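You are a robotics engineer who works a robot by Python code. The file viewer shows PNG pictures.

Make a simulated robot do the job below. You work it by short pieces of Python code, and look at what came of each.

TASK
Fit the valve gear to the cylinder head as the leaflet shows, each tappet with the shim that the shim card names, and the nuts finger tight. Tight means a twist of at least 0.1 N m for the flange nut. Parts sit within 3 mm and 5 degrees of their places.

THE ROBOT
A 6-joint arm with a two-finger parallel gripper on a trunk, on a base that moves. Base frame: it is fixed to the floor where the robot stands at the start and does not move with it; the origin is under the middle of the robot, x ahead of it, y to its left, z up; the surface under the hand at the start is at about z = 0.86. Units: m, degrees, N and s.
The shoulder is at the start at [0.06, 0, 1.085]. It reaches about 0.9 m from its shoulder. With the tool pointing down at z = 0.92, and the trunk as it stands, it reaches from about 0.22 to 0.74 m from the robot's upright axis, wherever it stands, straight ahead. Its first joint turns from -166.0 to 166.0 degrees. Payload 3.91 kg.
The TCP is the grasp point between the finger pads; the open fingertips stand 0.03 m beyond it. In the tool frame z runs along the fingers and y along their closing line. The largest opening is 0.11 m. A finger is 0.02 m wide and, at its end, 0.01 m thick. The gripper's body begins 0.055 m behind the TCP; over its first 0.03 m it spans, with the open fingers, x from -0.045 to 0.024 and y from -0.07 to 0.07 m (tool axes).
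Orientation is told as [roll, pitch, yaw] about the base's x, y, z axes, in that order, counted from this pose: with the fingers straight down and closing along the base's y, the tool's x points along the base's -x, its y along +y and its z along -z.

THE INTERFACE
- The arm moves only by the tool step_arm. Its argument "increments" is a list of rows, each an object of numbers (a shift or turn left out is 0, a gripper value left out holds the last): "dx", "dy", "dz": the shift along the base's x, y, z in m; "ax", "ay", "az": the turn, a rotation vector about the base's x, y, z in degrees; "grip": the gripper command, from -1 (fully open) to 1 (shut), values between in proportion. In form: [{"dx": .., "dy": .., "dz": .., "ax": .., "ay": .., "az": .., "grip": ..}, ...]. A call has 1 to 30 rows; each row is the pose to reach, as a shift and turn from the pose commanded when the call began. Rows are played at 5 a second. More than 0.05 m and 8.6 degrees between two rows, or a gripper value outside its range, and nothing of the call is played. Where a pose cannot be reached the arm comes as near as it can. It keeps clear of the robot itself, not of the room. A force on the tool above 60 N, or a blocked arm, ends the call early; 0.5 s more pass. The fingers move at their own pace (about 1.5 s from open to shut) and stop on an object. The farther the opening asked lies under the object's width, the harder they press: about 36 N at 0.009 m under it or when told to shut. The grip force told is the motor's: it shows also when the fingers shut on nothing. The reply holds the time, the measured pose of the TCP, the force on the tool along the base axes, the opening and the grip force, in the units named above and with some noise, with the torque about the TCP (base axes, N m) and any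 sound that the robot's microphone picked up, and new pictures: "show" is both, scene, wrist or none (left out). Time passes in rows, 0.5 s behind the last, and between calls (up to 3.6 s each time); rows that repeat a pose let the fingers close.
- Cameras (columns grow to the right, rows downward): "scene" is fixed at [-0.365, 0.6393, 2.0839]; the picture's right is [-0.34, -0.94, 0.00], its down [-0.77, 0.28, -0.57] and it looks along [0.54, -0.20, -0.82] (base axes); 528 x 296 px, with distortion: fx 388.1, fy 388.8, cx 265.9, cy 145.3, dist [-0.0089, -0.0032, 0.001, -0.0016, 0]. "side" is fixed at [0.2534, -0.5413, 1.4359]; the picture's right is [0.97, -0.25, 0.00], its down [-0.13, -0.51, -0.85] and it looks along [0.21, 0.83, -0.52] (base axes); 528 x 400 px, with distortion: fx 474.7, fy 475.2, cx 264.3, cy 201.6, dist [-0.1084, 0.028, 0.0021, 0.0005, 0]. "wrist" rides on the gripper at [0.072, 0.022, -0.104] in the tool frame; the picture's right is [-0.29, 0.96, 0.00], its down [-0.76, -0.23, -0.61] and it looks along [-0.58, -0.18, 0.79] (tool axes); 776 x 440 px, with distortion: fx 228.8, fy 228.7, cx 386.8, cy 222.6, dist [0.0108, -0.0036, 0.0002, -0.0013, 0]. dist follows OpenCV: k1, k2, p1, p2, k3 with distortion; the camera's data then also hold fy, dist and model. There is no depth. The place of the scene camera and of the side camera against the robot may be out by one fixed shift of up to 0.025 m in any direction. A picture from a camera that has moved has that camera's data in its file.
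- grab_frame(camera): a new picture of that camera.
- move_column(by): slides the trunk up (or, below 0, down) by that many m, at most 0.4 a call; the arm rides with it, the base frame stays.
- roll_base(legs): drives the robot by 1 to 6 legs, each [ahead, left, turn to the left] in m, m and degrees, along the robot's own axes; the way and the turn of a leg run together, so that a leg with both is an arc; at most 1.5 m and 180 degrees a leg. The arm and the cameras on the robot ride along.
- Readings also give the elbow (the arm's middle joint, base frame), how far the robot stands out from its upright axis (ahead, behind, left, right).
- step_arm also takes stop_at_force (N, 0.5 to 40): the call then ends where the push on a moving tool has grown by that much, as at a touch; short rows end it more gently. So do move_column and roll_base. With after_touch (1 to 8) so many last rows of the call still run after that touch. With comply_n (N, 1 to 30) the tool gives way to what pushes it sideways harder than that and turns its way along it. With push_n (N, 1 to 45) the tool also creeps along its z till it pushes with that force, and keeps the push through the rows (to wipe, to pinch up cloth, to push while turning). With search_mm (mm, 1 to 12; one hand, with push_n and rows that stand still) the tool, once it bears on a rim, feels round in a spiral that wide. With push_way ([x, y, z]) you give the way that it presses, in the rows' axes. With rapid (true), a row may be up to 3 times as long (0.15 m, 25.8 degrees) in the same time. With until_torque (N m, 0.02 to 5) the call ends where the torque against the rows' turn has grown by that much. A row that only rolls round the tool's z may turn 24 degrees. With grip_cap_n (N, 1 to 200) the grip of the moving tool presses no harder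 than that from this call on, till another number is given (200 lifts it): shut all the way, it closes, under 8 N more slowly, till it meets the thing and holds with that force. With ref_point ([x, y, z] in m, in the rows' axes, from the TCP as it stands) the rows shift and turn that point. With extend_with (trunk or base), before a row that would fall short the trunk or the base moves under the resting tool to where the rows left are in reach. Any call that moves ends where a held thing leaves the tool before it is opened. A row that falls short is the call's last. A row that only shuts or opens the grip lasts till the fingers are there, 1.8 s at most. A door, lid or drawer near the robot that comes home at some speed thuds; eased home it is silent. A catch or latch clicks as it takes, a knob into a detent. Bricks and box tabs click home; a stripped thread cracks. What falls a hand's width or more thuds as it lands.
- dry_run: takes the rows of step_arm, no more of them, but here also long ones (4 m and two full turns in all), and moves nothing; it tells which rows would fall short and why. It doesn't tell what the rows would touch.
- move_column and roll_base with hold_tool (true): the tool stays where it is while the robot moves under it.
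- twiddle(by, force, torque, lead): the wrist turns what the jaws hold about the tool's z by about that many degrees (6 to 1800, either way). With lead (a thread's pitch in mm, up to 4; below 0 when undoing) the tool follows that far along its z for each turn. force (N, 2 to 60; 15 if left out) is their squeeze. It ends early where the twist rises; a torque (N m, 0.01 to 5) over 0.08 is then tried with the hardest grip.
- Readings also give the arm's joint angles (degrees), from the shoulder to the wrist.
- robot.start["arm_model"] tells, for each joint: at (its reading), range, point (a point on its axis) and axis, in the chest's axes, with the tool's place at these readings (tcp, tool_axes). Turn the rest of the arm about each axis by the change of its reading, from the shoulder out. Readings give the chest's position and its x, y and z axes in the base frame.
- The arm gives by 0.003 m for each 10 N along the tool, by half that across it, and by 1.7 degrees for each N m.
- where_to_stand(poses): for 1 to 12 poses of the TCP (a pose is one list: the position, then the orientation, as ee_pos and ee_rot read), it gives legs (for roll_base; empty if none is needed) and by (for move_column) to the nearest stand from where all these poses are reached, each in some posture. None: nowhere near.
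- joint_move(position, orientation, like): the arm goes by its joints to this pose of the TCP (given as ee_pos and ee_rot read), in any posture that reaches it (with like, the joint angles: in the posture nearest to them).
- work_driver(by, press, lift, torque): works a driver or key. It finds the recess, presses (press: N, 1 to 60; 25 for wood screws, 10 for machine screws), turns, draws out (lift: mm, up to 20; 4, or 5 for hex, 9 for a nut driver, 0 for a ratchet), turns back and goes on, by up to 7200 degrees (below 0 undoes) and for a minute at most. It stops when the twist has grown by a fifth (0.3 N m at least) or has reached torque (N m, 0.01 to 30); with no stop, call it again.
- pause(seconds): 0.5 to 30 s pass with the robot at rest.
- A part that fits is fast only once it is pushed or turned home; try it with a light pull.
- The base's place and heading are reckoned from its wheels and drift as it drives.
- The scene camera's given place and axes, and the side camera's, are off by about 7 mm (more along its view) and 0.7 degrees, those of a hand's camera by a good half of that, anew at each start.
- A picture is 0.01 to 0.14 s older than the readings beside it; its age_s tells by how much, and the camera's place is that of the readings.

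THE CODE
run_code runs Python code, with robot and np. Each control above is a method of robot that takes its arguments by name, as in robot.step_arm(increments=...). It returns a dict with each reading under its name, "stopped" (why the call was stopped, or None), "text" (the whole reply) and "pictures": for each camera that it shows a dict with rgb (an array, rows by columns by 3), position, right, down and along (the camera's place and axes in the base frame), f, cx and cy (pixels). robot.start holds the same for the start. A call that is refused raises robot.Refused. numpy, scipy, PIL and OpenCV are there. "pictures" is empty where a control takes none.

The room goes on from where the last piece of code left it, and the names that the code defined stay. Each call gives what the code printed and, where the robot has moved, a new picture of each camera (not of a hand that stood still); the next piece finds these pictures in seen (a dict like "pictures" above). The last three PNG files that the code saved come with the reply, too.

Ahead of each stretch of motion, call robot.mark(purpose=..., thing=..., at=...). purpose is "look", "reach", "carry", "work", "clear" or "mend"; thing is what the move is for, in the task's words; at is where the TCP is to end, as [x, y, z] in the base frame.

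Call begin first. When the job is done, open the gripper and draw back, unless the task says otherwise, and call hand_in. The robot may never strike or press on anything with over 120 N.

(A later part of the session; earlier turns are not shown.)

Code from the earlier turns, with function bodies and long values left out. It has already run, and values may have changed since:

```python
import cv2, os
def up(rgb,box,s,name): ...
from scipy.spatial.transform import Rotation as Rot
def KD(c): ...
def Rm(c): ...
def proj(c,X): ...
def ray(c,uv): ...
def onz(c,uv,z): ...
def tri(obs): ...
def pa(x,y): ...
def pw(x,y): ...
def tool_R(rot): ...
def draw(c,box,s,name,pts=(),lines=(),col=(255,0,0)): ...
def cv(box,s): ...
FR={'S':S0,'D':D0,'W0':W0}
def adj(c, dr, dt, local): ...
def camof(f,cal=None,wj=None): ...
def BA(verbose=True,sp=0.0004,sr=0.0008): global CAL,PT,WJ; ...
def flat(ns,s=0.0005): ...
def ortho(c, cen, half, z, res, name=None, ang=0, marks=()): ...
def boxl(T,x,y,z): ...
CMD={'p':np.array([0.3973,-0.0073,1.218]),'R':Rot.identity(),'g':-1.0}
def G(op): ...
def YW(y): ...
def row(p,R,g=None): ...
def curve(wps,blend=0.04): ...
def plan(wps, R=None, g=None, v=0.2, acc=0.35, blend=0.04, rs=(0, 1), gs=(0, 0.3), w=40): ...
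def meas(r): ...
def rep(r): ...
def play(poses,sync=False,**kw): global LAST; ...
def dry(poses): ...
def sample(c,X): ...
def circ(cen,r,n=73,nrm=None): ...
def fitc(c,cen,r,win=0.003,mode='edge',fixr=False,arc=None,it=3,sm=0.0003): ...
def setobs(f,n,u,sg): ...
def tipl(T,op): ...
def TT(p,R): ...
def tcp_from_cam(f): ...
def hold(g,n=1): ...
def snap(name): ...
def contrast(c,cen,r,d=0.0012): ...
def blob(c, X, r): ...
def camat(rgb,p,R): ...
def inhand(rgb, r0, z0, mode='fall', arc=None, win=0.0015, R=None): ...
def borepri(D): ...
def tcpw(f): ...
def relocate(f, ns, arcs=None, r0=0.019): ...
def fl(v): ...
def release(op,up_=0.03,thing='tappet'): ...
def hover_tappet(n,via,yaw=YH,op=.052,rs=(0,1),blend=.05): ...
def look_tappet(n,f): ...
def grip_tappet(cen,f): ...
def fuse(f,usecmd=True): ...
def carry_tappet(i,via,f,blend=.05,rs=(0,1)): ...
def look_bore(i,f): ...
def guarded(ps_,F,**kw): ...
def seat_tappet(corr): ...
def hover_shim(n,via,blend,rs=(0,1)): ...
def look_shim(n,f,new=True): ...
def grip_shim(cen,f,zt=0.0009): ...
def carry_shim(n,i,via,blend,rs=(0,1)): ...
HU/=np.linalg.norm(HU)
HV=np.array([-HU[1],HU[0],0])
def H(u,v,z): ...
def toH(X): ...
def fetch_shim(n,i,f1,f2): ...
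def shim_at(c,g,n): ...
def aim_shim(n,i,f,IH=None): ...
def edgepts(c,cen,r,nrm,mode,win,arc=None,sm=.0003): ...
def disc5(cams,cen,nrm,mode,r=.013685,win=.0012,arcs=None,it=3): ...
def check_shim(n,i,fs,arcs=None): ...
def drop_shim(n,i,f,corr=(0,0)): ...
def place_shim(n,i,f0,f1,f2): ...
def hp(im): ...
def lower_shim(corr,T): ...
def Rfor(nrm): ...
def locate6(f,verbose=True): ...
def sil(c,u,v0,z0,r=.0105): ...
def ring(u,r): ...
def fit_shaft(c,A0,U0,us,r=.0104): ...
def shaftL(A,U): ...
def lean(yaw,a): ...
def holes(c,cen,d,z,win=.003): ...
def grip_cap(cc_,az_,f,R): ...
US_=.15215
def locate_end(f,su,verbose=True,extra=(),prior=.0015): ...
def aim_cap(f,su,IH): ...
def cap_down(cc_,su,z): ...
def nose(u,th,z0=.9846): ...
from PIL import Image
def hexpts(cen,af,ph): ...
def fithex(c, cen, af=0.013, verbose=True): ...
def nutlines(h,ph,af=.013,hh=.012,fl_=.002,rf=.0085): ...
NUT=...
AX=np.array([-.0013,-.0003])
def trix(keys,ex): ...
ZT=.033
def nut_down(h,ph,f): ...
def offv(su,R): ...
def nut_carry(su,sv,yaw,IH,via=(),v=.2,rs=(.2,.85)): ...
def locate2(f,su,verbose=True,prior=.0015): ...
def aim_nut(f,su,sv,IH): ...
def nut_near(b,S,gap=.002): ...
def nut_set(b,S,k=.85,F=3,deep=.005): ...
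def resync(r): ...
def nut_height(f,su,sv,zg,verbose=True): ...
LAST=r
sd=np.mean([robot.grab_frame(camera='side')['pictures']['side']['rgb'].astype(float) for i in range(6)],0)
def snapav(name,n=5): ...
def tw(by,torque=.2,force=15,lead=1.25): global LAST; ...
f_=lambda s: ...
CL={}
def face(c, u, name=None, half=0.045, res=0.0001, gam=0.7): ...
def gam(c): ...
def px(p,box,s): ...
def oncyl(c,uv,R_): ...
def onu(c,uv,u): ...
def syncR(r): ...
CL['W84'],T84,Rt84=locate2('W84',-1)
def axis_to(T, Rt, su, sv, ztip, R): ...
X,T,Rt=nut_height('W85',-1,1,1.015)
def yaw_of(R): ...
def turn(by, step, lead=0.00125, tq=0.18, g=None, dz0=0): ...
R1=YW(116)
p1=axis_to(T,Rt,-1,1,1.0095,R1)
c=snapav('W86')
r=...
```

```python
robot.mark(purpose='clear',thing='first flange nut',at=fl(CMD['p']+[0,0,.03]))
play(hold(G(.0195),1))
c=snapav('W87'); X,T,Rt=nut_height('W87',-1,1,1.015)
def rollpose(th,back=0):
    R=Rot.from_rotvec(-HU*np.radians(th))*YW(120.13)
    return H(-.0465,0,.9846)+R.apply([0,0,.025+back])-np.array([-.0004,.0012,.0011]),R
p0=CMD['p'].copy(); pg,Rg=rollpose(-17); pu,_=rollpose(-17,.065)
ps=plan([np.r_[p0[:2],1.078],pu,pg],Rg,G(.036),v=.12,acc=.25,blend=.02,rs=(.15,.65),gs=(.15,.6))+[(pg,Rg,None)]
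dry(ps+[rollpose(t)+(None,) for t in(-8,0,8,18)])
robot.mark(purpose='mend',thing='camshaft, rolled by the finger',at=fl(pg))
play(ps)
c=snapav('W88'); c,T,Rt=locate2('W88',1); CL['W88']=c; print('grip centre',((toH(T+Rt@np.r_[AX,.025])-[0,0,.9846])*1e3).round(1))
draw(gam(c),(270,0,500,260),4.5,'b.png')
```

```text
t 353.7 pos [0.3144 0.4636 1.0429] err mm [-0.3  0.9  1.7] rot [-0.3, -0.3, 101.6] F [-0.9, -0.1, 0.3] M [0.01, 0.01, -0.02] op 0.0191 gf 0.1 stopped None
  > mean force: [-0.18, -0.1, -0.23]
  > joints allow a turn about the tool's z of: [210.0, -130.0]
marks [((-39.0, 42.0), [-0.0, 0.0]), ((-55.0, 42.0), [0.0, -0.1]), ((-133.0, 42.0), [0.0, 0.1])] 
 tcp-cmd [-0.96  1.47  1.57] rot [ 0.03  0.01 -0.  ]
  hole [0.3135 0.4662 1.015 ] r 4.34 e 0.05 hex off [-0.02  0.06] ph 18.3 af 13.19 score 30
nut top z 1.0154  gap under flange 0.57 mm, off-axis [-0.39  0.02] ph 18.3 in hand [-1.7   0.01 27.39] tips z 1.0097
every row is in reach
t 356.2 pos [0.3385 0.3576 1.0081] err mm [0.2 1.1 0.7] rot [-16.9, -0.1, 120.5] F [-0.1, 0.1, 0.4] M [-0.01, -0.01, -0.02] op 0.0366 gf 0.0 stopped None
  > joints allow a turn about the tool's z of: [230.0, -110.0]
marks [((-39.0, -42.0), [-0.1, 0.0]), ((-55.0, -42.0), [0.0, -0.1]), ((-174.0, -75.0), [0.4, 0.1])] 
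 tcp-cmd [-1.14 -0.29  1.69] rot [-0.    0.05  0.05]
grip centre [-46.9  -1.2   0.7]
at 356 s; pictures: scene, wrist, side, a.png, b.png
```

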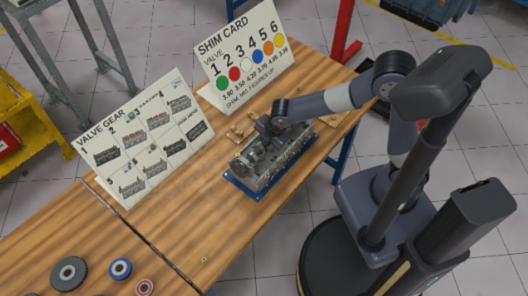

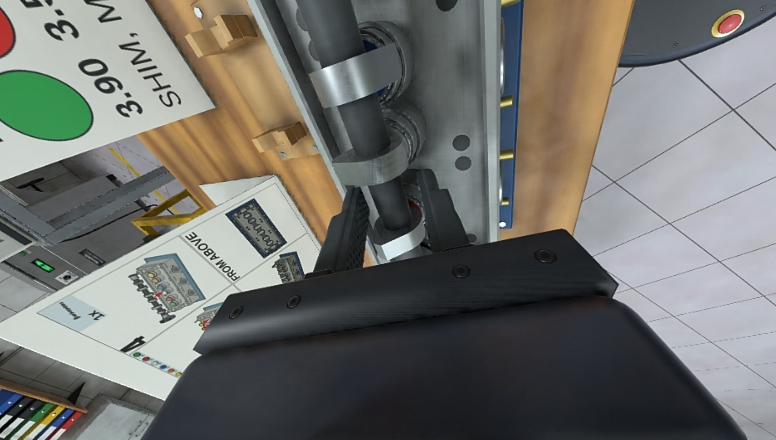

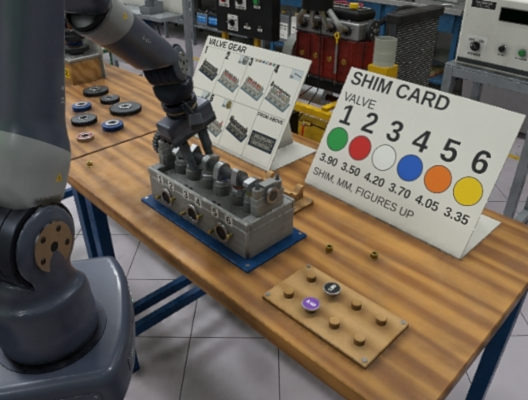

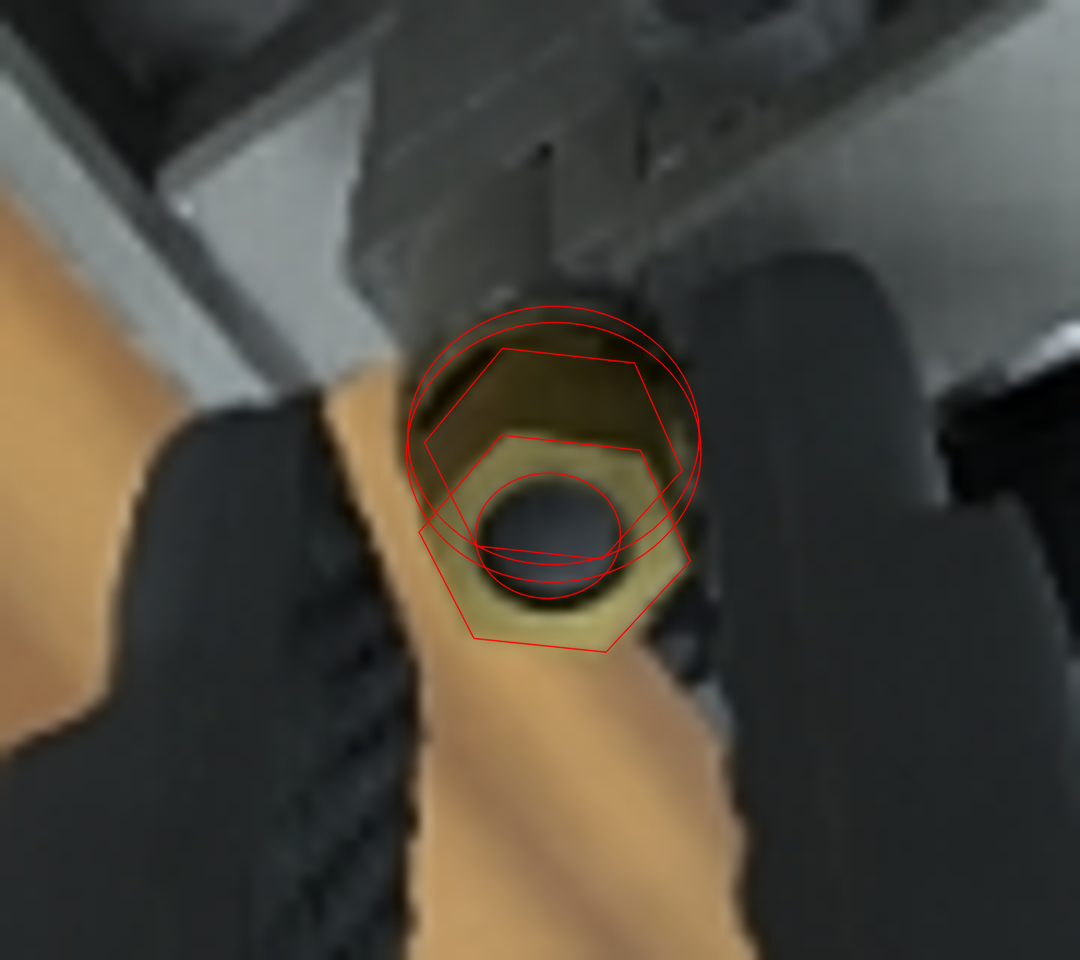

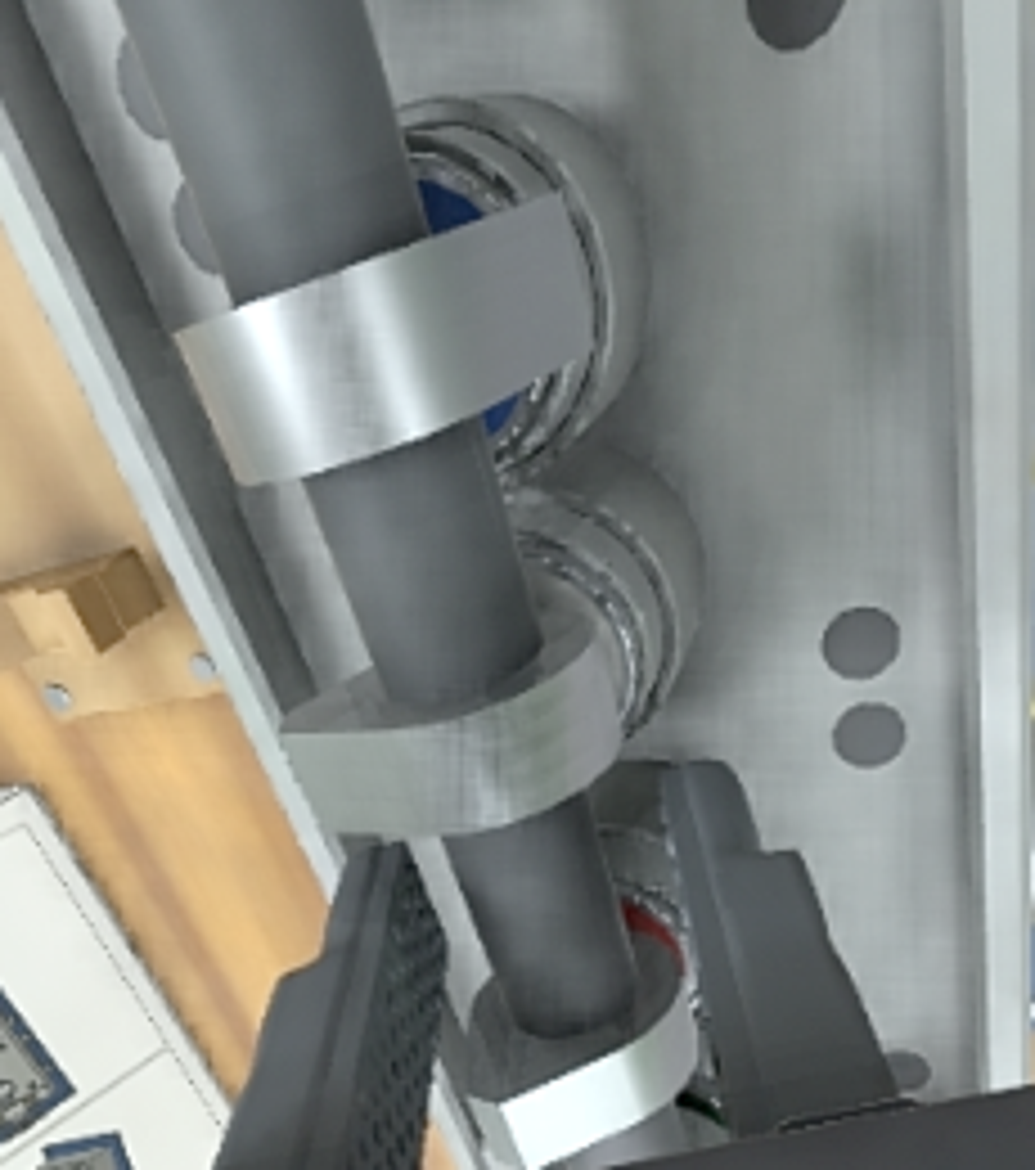

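```python
for nm,p in[('L2a',(500,1103)),('L2b',(470,1098))]: print(nm,[tuple(map(float,oncyl(CL['W88'],px(p,[270,0],4.5),R_))) for R_ in(.0237,.0242,.0247)])
dv=HV*.0009-np.array([0,0,.0004])
play([(pg+dv,Rg,G(.03)),(pg+dv,Rg,G(.013))])
robot.mark(purpose='mend',thing='camshaft, rolled back as the leaflet shows',at=fl(rollpose(17.5)[0]))
ths=-17+34.5*(1-np.cos(np.linspace(0,np.pi,12)[1:]))/2
r=play([(rollpose(t)[0]+dv,rollpose(t)[1],None) for t in ths])
c=snapav('W89'); c,T,Rt=locate2('W89',1); CL['W89']=c; print('grip centre',((toH(T+Rt@np.r_[AX,.025])-[0,0,.9846])*1e3).round(1))
draw(gam(c),(270,0,500,260),4.5,'b.png')
sd3=np.mean([robot.grab_frame(camera='side')['pictures']['side']['rgb'].astype(float) for i in range(6)],0)
Image.fromarray(np.vstack([f_(sd),f_(sd3)])).save('a.png')
```

```text
L2a [(-67.8, 13.8), (-67.2, 12.5), (-66.6, 11.3)]
L2b [(-69.4, 30.3), (-68.4, 27.8), (-67.5, 25.5)]
t 357.1 pos [0.3387 0.3585 1.0074] err mm [-0.4  1.5  0.4] rot [-16.9, -0.1, 120.6] F [0.1, 0.1, 0.5] M [0.03, -0.06, -0.03] op 0.0206 gf 28.8 stopped None
  > joints allow a turn about the tool's z of: [230.0, -110.0]
t 359.5 pos [0.3491 0.3642 1.0072] err mm [-2.8 -0.2  0.3] rot [17.6, -0.2, 120.3] F [-4.2, -3.6, 0.4] M [-0.05, 0.01, -0.03] op 0.0206 gf 28.7 stopped None
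  > joints allow a turn about the tool's z of: [240.0, -100.0]
marks [((-39.0, -42.0), [0.1, -0.1]), ((-39.0, 42.0), [0.0, -0.0]), ((39.0, -42.0), [-0.1, 0.1]), ((39.0, 42.0), [-0.0, -0.0]), ((-55.0, -42.0), [0.0, 0.1]), ((-55.0, 42.0), [0.1, -0.0]), ((55.0, 42.0), [-0.0, -0.1])] 
 tcp-cmd [-1.52  0.21  1.  ] rot [0.02 0.02 0.  ]
grip centre [-47.6  -0.3  -0.6]
at 360 s; pictures: scene, wrist, side, b.png, a.png
```

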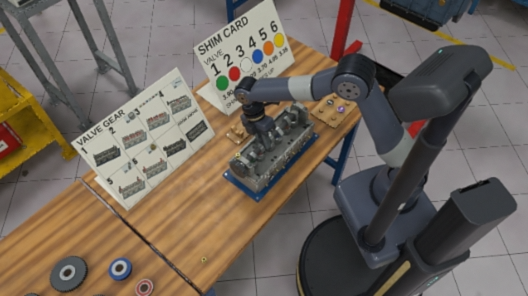

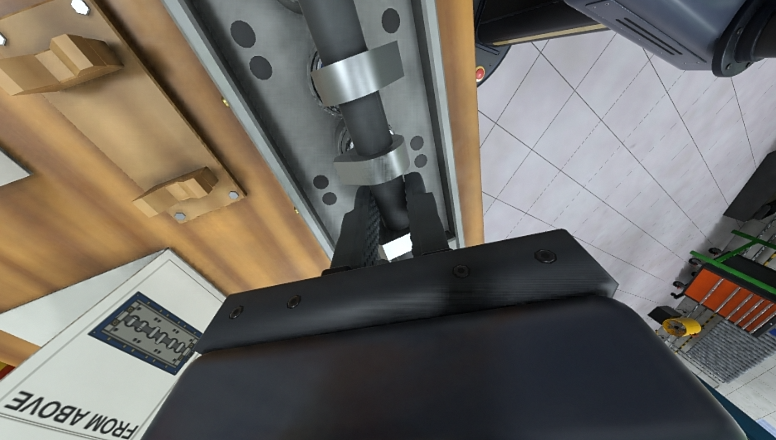

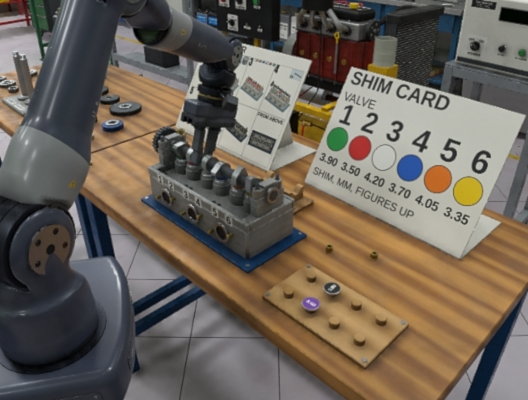

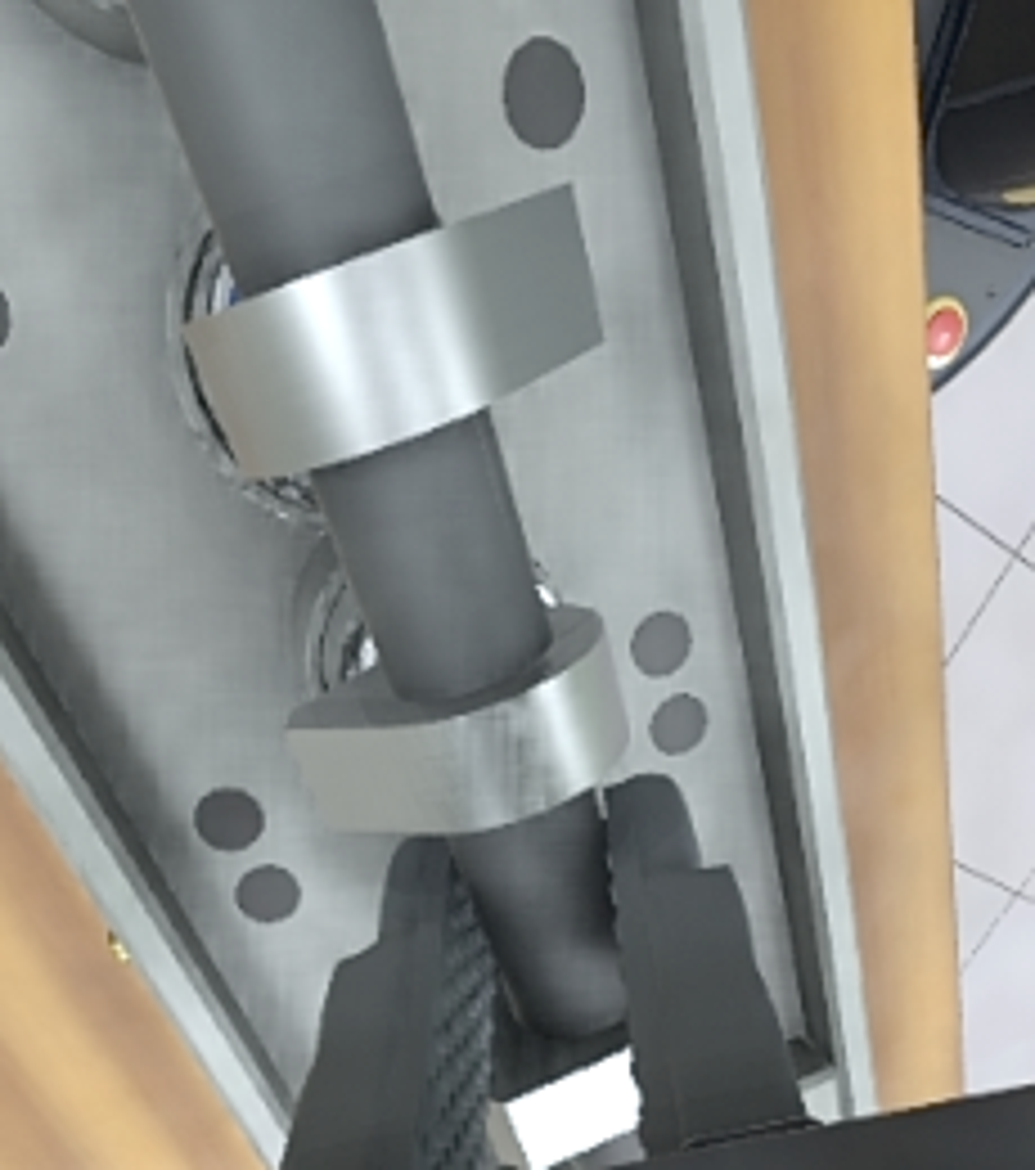

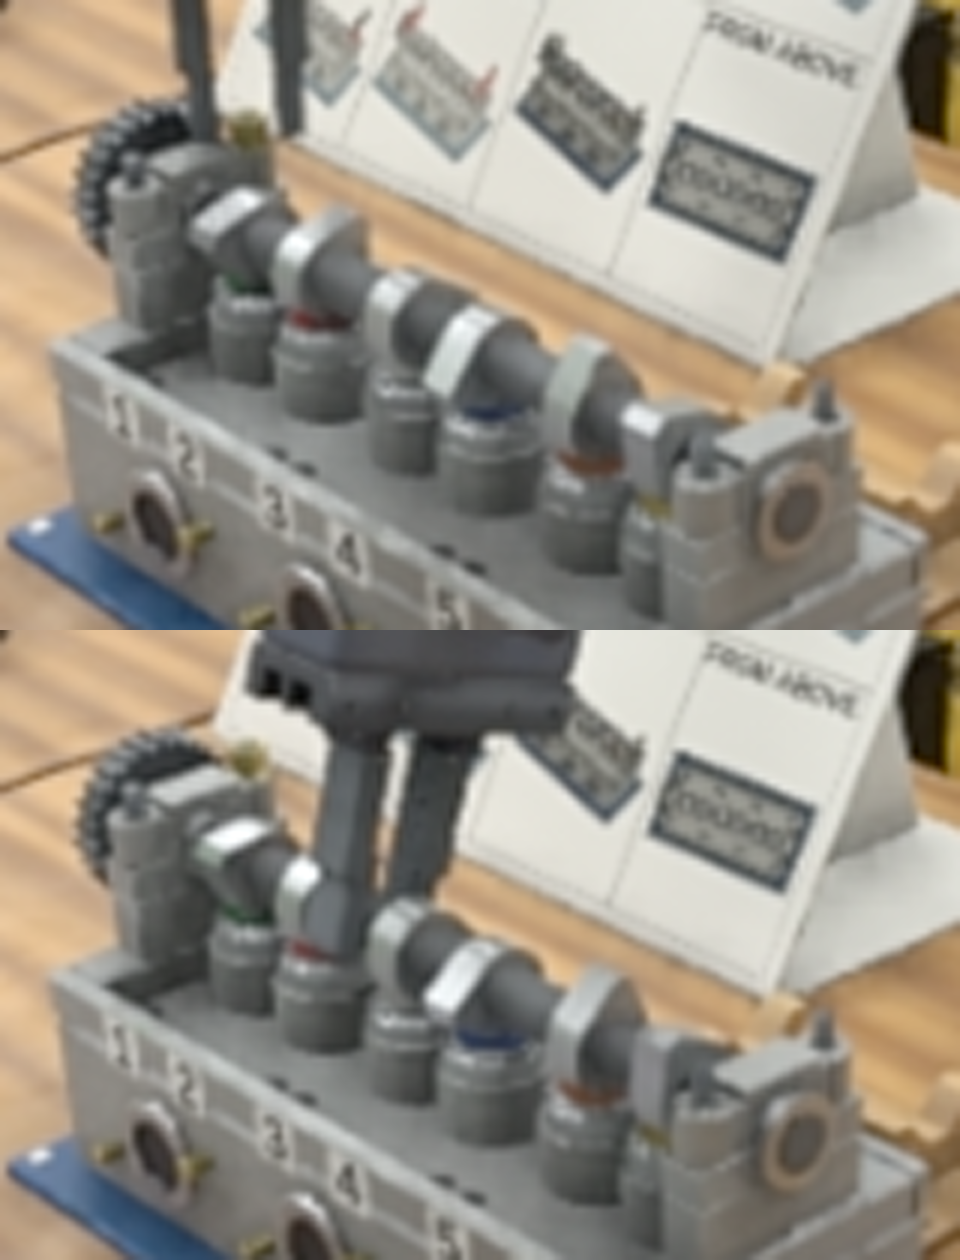

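```python
for nm,p in[('L2a',(500,1103)),('L3 upper',(288,730)),('L4 +u',(570,184)),('L4 -u',(605,340))]: print(nm,[tuple(map(float,oncyl(CL['W89'],px(p,[270,0],4.5),R_))) for R_ in(.0237,.0242,.0247)])
print(onu(CL['W89'],px((500,1103),[270,0],4.5),-.0662),onu(CL['W89'],px((288,730),[270,0],4.5),-.013))
pu,_=rollpose(17.5,.06); pu=pu+dv
robot.mark(purpose='clear',thing='camshaft',at=fl(pu))
play(hold(G(.032),1))
NUT['D']=(np.array([0.0712,0.6612,.8693]),33.8); hov=NUT['D'][0]+[0,0,.0555]; RN=YW(123.8)
ps=plan([pu,[0.30,0.44,1.085],[0.2,0.54,1.075],np.r_[hov[:2],.965],hov],RN,G(.03),v=.22,blend=.03,rs=(.12,.6))+[(hov,RN,None)]; dry(ps)
print(min(q[0][2] for q in ps if -.2<toH(q[0])[0]<-.06))
```

```text
L2a [(-67.2, 49.5), (-66.5, 48.1), (-65.9, 46.9)]
L3 upper [(-11.9, 87.8), (-10.6, 78.4), (-9.9, 73.0)]
L4 +u [(28.4, -70.8), (28.4, -62.2), (28.3, -56.5)]
L4 -u [(15.2, -70.7), (15.4, -66.4), (15.8, -58.4)]
(np.float64(24.5), np.float64(47.4)) (np.float64(24.1), np.float64(96.4))
t 361.1 pos [0.3496 0.3646 1.0069] err mm [-2.3  0.2 -0. ] rot [17.7, -0.1, 120.3] F [0.8, -0.5, 0.1] M [-0.03, -0.03, -0.01] op 0.0315 gf 0.0 stopped None
  > mean force: [-0.62, -0.49, -0.54]
  > joints allow a turn about the tool's z of: [240.0, -100.0]
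every row is in reach
1.0744478384618457
at 361 s; pictures: scene, wrist, side
```

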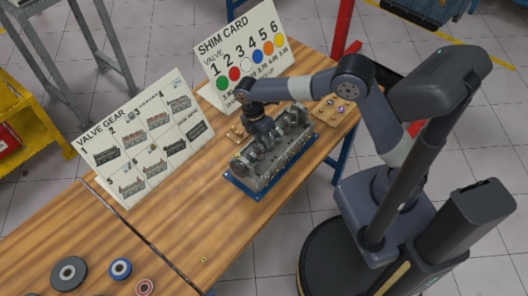

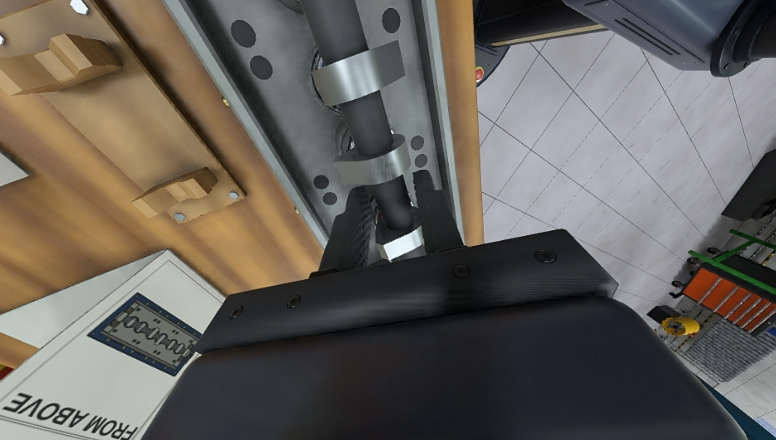

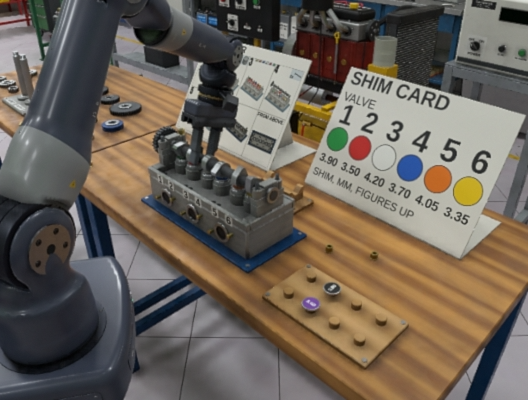

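```python
for f in['W67','W68','W69']:
    CL[f]=locate_end(f,1,True)[0]
draw(gam(CL['W67']),(360,190,450,270),12,'b.png'); draw(gam(CL['W69']),(360,190,450,270),12,'c.png')
# stack the leaflet's top view from several pictures
P74=[(575,260),(838,230),(507,440),(752,427),(492,477),(735,465),(429,638),(656,638),(417,668),(638,672),(361,812),(570,825)]
S_=8; uu=[-133.2,-55.2,-39,39,55.2,133.2]
dst=np.array([((u+200)*S_,(60-v)*S_) for u in uu for v in(-42,42)],np.float32)
def refine(rgb,Hm):
    for it in range(3):
        im=cv2.warpPerspective(rgb.astype(np.float32).mean(2),Hm,(400*S_,120*S_),flags=cv2.INTER_CUBIC); src=[]
        for x,y in dst:
            w=im[int(y)-7*S_:int(y)+7*S_+1,int(x)-7*S_:int(x)+7*S_+1]; m=np.clip((np.percentile(w,85)+w.min())/2-w,0,None); yy,xx=np.mgrid[-7*S_:7*S_+1,-7*S_:7*S_+1]; m=m*(xx*xx+yy*yy<(7*S_)**2)
            src.append((x+(m*xx).sum()/m.sum(),y+(m*yy).sum()/m.sum()))
        H2,_=cv2.findHomography(np.array(src,np.float32),dst); Hm=H2@Hm
    return Hm,np.abs(cv2.perspectiveTransform(np.array(src,np.float32)[None],H2)[0]-dst).std()/S_
src=np.array([px(p,[600,5],7) for p in P74],np.float32); H74,e=refine(FR['W74']['rgb'],cv2.findHomography(src,dst)[0]); src74=cv2.perspectiveTransform(dst[None],np.linalg.inv(H74))[0]
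P73=[(397,293),(626,268),(342,459),(556,447),(330,491),(541,483),(280,640),(478,640),(270,668),(465,671),(223,802),(408,812)]
H73,e=refine(FR['W73']['rgb'],cv2.findHomography(np.array([px(p,[600,5],7) for p in P73],np.float32),dst)[0]); src73=cv2.perspectiveTransform(dst[None],np.linalg.inv(H73))[0]
# 3D places of the printed plugs from W74 and W89/W85, to find them in other pictures
def rays_x(obs):
    A=np.zeros((3,3)); b=np.zeros(3)
    for c,uv in obs:
        d_=onz(c,uv,.5)-c['position']; d_/=np.linalg.norm(d_); P=np.eye(3)-np.outer(d_,d_); A+=P; b+=P@c['position']
    return np.linalg.solve(A,b)
X3=np.array([rays_x([(CL['W74'],a),(CL['W73'],b_)]) for a,b_ in zip(src74,src73)]); print(X3.round(3))
stack=[cv2.warpPerspective(FR[f]['rgb'].astype(np.float32).mean(2),Hm,(400*S_,120*S_),flags=cv2.INTER_CUBIC) for f,Hm in(('W74',H74),('W73',H73))]
import matplotlib; matplotlib.use('Agg'); import matplotlib.pyplot as plt
fig,ax=plt.subplots(6,1,figsize=(12,13))
for k,u in enumerate([-114.7,-73.7,-20.5,20.5,73.7,114.8]):
    for im in stack: ax[k].plot(60-np.arange(120*S_)/S_,im[:,int((u+196)*S_):int((u+204)*S_)].mean(1))
    ax[k].set_xlim(-30,30); ax[k].set_xticks(np.arange(-30,31,2)); ax[k].grid()
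plt.tight_layout(); plt.savefig('a.png')
```

```text
marks [((np.float64(152.0), np.float64(-26.0)), array([ 0.1, -0.1])), ((np.float64(152.0), np.float64(26.0)), array([-0.1, -0. ])), ((np.float64(174.0), np.float64(74.0)), array([-0.1,  0.6])), ((np.float64(175.0), np.float64(-74.0)), array([0.1, 0.3]))] 
 tcp-cmd [ 1.24 -2.38 -1.21] rot [ 0.08 -0.01  0.01]
marks [((np.float64(39.0), np.float64(-42.0)), array([0.1, 0.3])), ((np.float64(152.0), np.float64(-26.0)), array([ 0. , -0.1])), ((np.float64(152.0), np.float64(26.0)), array([-0. , -0.1])), ((np.float64(174.0), np.float64(74.0)), array([-0.1,  0.4])), ((np.float64(175.0), np.float64(-74.0)), array([-0.2,  0.1]))] 
 tcp-cmd [ 0.88 -0.61  0.93] rot [0.15 0.01 0.01]
marks [((np.float64(39.0), np.float64(42.0)), array([0.1, 0. ])), ((np.float64(55.0), np.float64(42.0)), array([ 0.1, -0.1])), ((np.float64(174.0), np.float64(74.0)), array([-0.2,  0.1])), ((np.float64(175.0), np.float64(-74.0)), array([-0.2, -0. ]))] 
 tcp-cmd [ 0.94 -0.46  0.44] rot [ 0.   -0.06  0.07]
[[0.51  0.59  0.906]
 [0.518 0.594 0.925]
 [0.519 0.573 0.906]
 [0.528 0.578 0.924]
 [0.521 0.569 0.906]
 [0.53  0.574 0.924]
 [0.529 0.553 0.907]
 [0.538 0.558 0.925]
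 [0.531 0.549 0.907]
 [0.54  0.554 0.925]
 [0.539 0.533 0.909]
 [0.548 0.538 0.926]]
Traceback (most recent call last):
  File "code111", line 27, in <module>
    import matplotlib; matplotlib.use('Agg'); import matplotlib.pyplot as plt
    ^^^^^^^^^^^^^^^^^
ModuleNotFoundError: No module named 'matplotlib'
at 361 s; pictures: b.png, c.png
```

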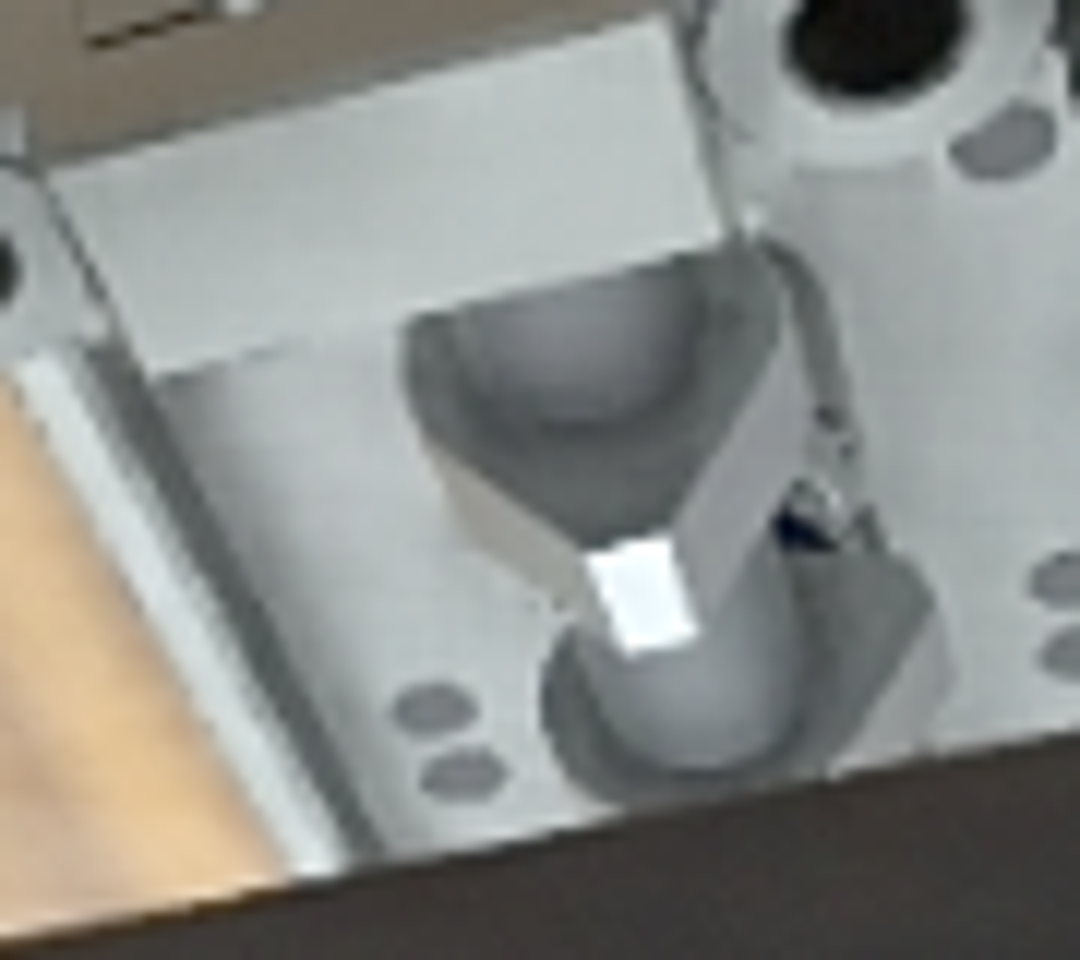

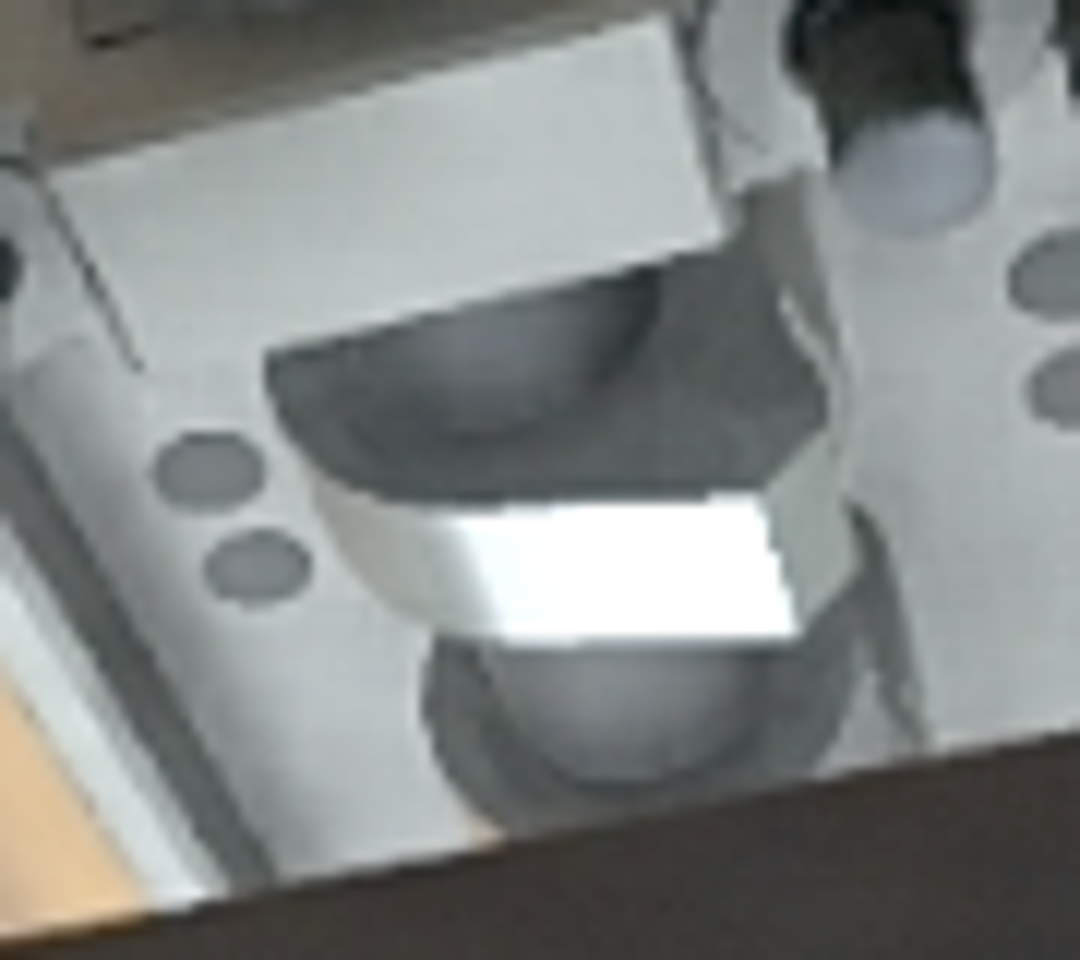

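```python
for nm,f,p in[('L5 +v,+u','W67',(585,553)),('L5 -v,+u','W67',(670,535)),('L5 +v,-u','W67',(622,656)),('L5 -v,-u','W67',(698,638)),('L6a +u','W69',(760,492)),('L6b +u','W69',(828,432)),('L6a -u','W69',(797,635)),('L6b -u','W69',(857,565))]:
    print(nm,[tuple(map(float,oncyl(CL[f],px(p,[360,190],12),R_))) for R_ in(.0237,.0242,.0247)])
img=np.full((1200,1220,3),255,np.uint8)
for k,u in enumerate([-114.7,-73.7,-20.5,20.5,73.7,114.8]):
    for v in range(-30,31,2): cv2.line(img,(610+v*20,k*200),(610+v*20,k*200+185),(120,120,120) if v%10==0 else (215,215,215),1); cv2.putText(img,str(v),(600+v*20,k*200+197),0,.35,(0,0,0))
    for im,col in zip(stack,((255,0,0),(0,0,255))):
        y=im[:,int((u+196)*S_):int((u+204)*S_)].mean(1); v=60-np.arange(120*S_)/S_
        cv2.polylines(img,[np.c_[610+v*20,k*200+185-y*1.0].round().astype(np.int32)],False,col,1,cv2.LINE_AA)
Image.fromarray(img).save('a.png')
```

```text
L5 +v,+u [(79.3, 6.8), (79.9, 6.4), (80.6, 6.1)]
L5 -v,+u [(79.0, -10.2), (79.6, -10.1), (80.2, -10.0)]
L5 +v,-u [(64.8, 6.9), (65.5, 6.5), (66.2, 6.2)]
L5 -v,-u [(65.0, -9.1), (65.6, -9.0), (66.3, -9.0)]
L6a +u [(118.6, -36.1), (119.3, -35.3), (120.0, -34.6)]
L6b +u [(117.4, -52.0), (118.3, -50.6), (119.2, -49.3)]
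L6a -u [(103.9, -35.5), (104.7, -34.7), (105.5, -34.0)]
L6b -u [(104.1, -51.1), (105.1, -49.7), (106.1, -48.4)]
at 361 s; pictures: a.png
```

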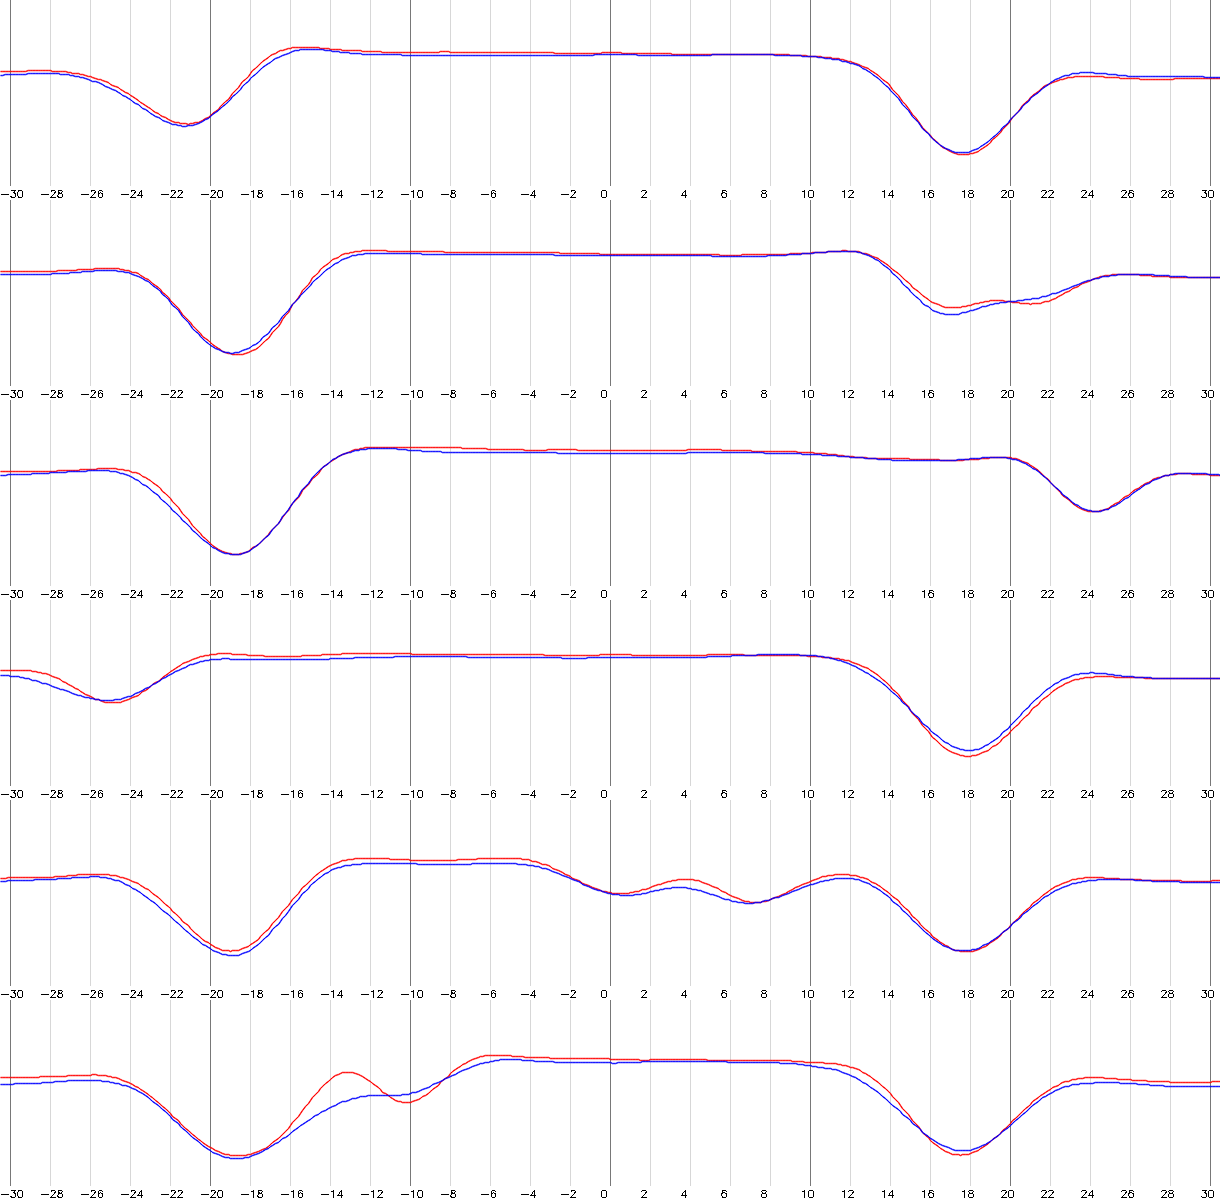

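```python
c=snapav('W90'); CL['W90'],T,Rt=locate2('W90',1)
def lobe_lines(roll,du=.0005,R_=.0245):
    L=[]
    for u,a in zip([-.1147,-.0737,-.0205,.0205,.0737,.1148],[-60,50.5,100,-100,10.1,-31]):
        for s_ in(-7.7,7.7):
            t=np.radians(a+s_+roll); L.append(np.array([H(u+du+d_,R_*np.sin(t),.9846+R_*np.cos(t)) for d_ in(-.007,.007)]))
        for d_ in(-.007,.007):
            L.append(np.array([H(u+du+d_,R_*np.sin(t),.9846+R_*np.cos(t)) for t in np.radians(a+roll+np.array([-7.7,7.7]))]))
    return L
draw(gam(CL['W90']),(360,215,430,270),16,'a.png',[],lobe_lines(4.5)[4:8])
draw(gam(CL['W80']),(290,145,370,245),11,'b.png',[],lobe_lines(-11.6)[:12])
draw(gam(CL['W90']),(300,30,420,200),6,'c.png',[],lobe_lines(4.5)[8:16])
```

```text
marks [((-39.0, -42.0), [0.0, 0.0]), ((-39.0, 42.0), [-0.0, -0.1]), ((39.0, -42.0), [-0.0, 0.1]), ((39.0, 42.0), [-0.0, -0.0]), ((-55.0, -42.0), [0.1, 0.1]), ((-55.0, 42.0), [0.0, -0.0]), ((55.0, 42.0), [0.0, -0.0])] 
 tcp-cmd [-1.19  0.55  0.77] rot [ 0.01  0.03 -0.03]
at 361 s; pictures: a.png, b.png, c.png
```

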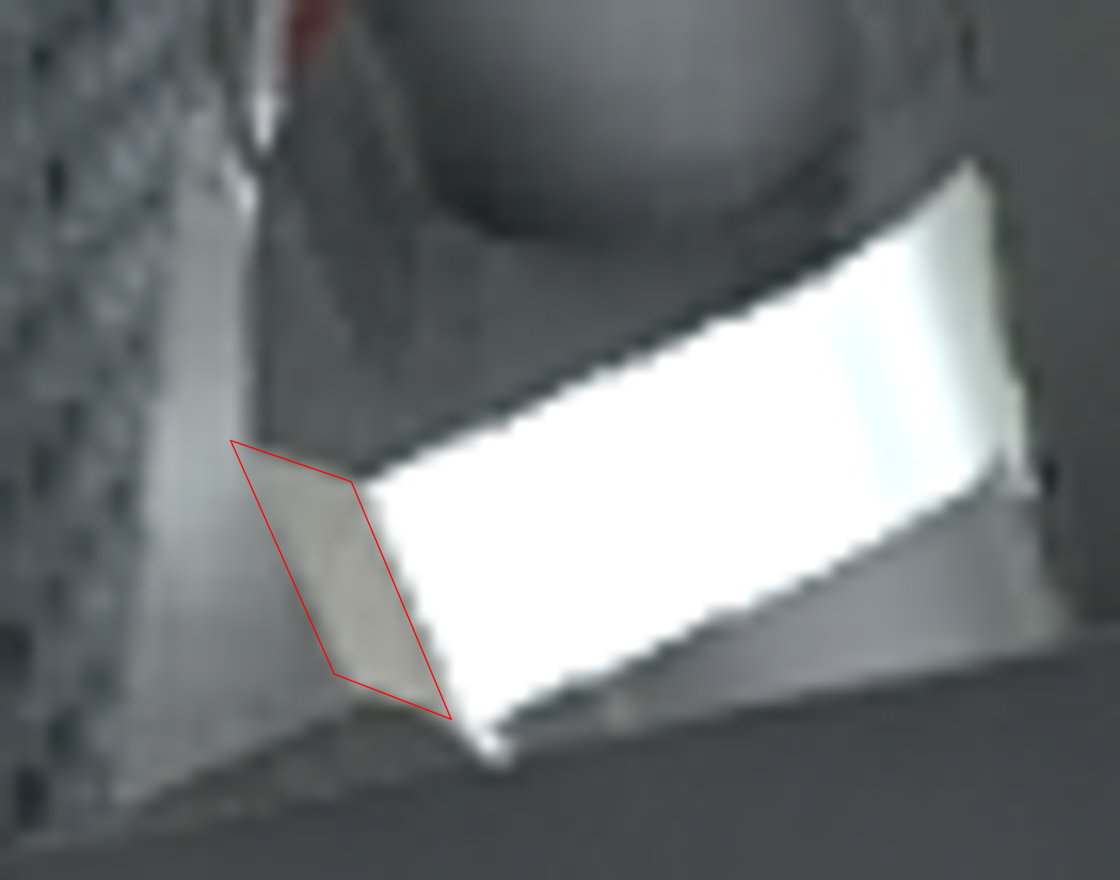

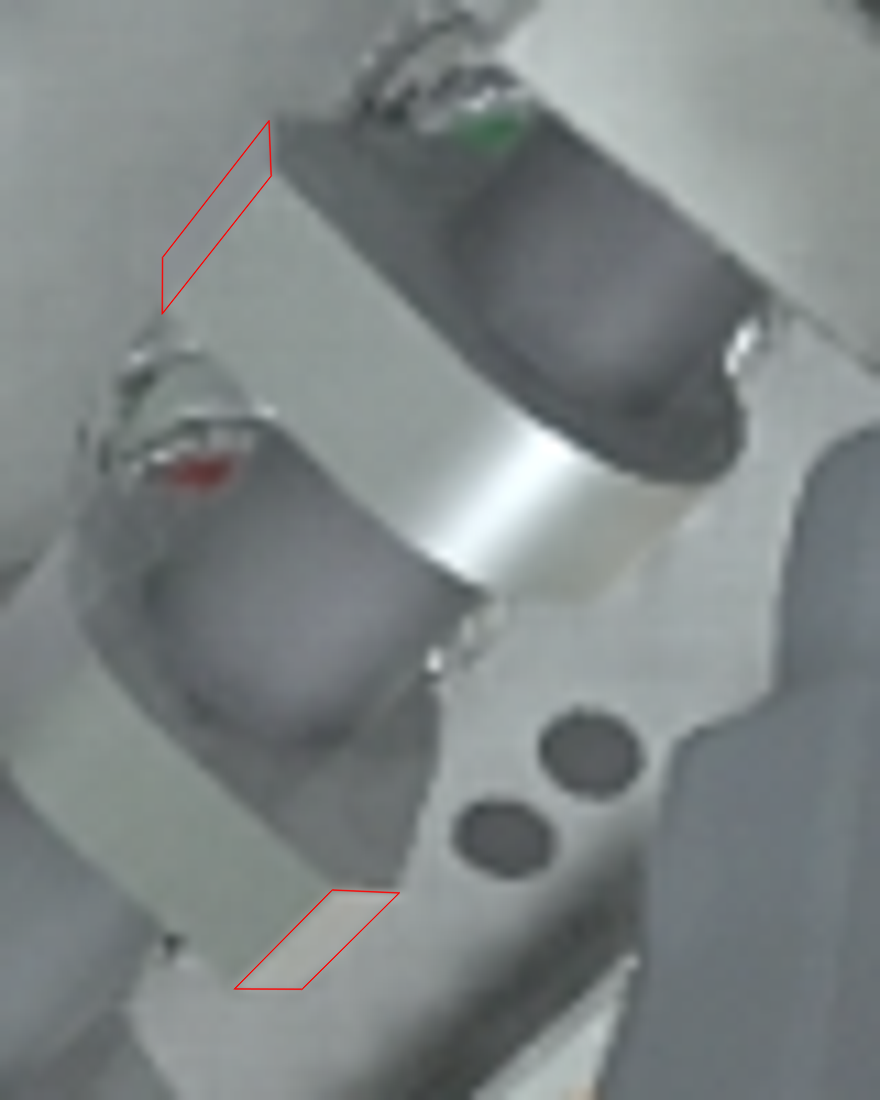

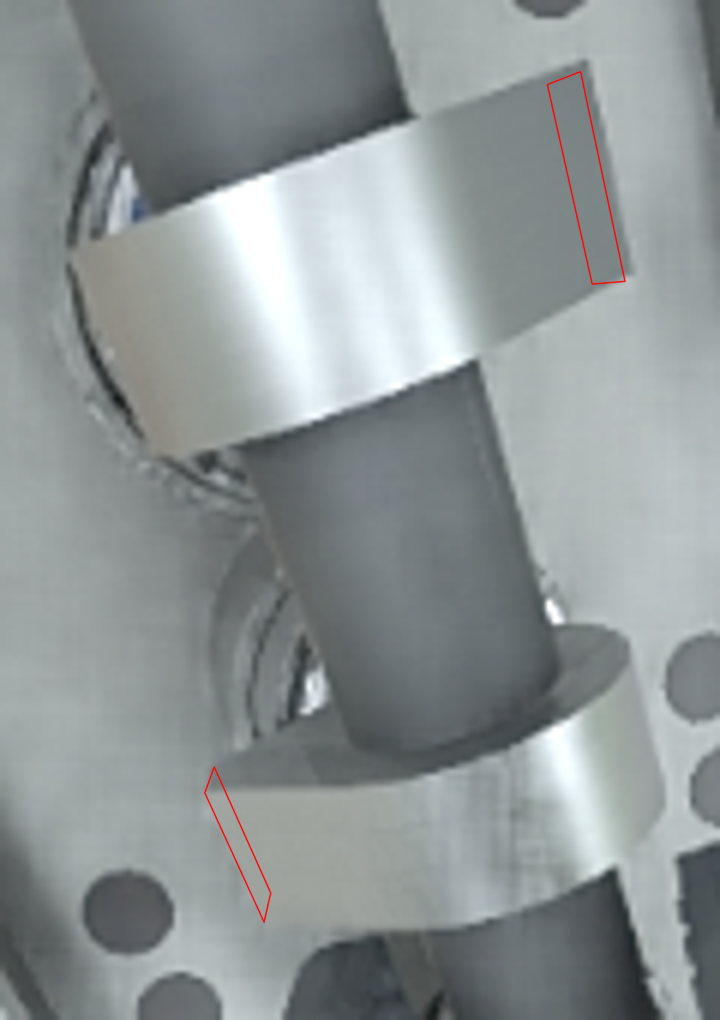

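```python
robot.mark(purpose='mend',thing='camshaft, last few degrees of roll',at=fl(rollpose(14)[0]))
dv2=dv-HV*.0005
play([(rollpose(17.5)[0]+dv2,rollpose(17.5)[1],G(.03)),(rollpose(17.5)[0]+dv2,rollpose(17.5)[1],G(.013))])
play([(rollpose(t)[0]+dv2,rollpose(t)[1],None) for t in(16.5,15,14,14)])
pu=rollpose(14,.06)[0]+dv2
robot.mark(purpose='clear',thing='camshaft',at=fl(pu))
play(hold(G(.032),1))
c=snapav('W91'); CL['W91'],T,Rt=locate2('W91',1); draw(gam(CL['W91']),(360,215,430,270),16,'b.png',[],lobe_lines(0)[4:8])
robot.mark(purpose='reach',thing='second flange nut',at=fl(hov-[0,0,.03]))
play(plan([pu,[0.30,0.44,1.085],[0.2,0.54,1.075],np.r_[hov[:2],.965],hov],RN,G(.03),v=.22,blend=.03,rs=(.12,.6))+[(hov,RN,None)])
c=snap('W92'); h,ph,af,r_=fithex(c,NUT['D'][0])
uv=proj(c,h).astype(int); draw(c,(uv[0]-60,uv[1]-40,uv[0]+60,uv[1]+80),9,'a.png',[],nutlines(h,ph,af))
```

```text
t 361.9 pos [0.3489 0.3647 1.0073] err mm [-2.5  0.5  0.4] rot [17.7, -0.4, 120.3] F [-2.7, -3.4, 2.3] M [-0.06, 0.07, -0.01] op 0.0205 gf 29.2 stopped None
  > joints allow a turn about the tool's z of: [240.0, -100.0]
t 362.9 pos [0.3474 0.3643 1.0096] err mm [-2.8  0.9  2.2] rot [14.3, -0.2, 120.2] F [-2.5, -2.2, 1.0] M [0.01, 0.1, -0.02] op 0.0205 gf 28.7 stopped None
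  > joints allow a turn about the tool's z of: [240.0, -100.0]
t 363.5 pos [0.3502 0.3636 1.0078] err mm [0.  0.2 0.4] rot [14.1, -0.5, 120.2] F [-0.4, 0.0, -0.1] M [-0.01, 0.02, 0.0] op 0.0324 gf 0.0 stopped None
  > mean force: [-1.59, -0.67, 1.01]
  > joints allow a turn about the tool's z of: [240.0, -100.0]
marks [((-39.0, -42.0), [0.0, 0.0]), ((-39.0, 42.0), [-0.1, -0.0]), ((39.0, -42.0), [-0.2, -0.0]), ((39.0, 42.0), [0.1, -0.0]), ((-55.0, -42.0), [0.0, 0.1]), ((-55.0, 42.0), [0.1, -0.0]), ((55.0, 42.0), [0.0, -0.0])] 
 tcp-cmd [0.8  1.04 0.32] rot [0.03 0.   0.01]
t 367.9 pos [0.0699 0.6624 0.9263] err mm [-1.3  1.2  1.5] rot [-0.1, -0.3, 123.8] F [-0.5, 0.1, 0.6] M [0.02, -0.01, 0.02] op 0.0298 gf 0.1 stopped None
  > joints allow a turn about the tool's z of: [200.0, -130.0]
  hole [0.0708 0.6602 0.8693] r 4.24 e 0.10 hex off [0.11 0.05] ph 34.9 af 12.98 score 47
at 368 s; pictures: scene, wrist, side, b.png, a.png
```

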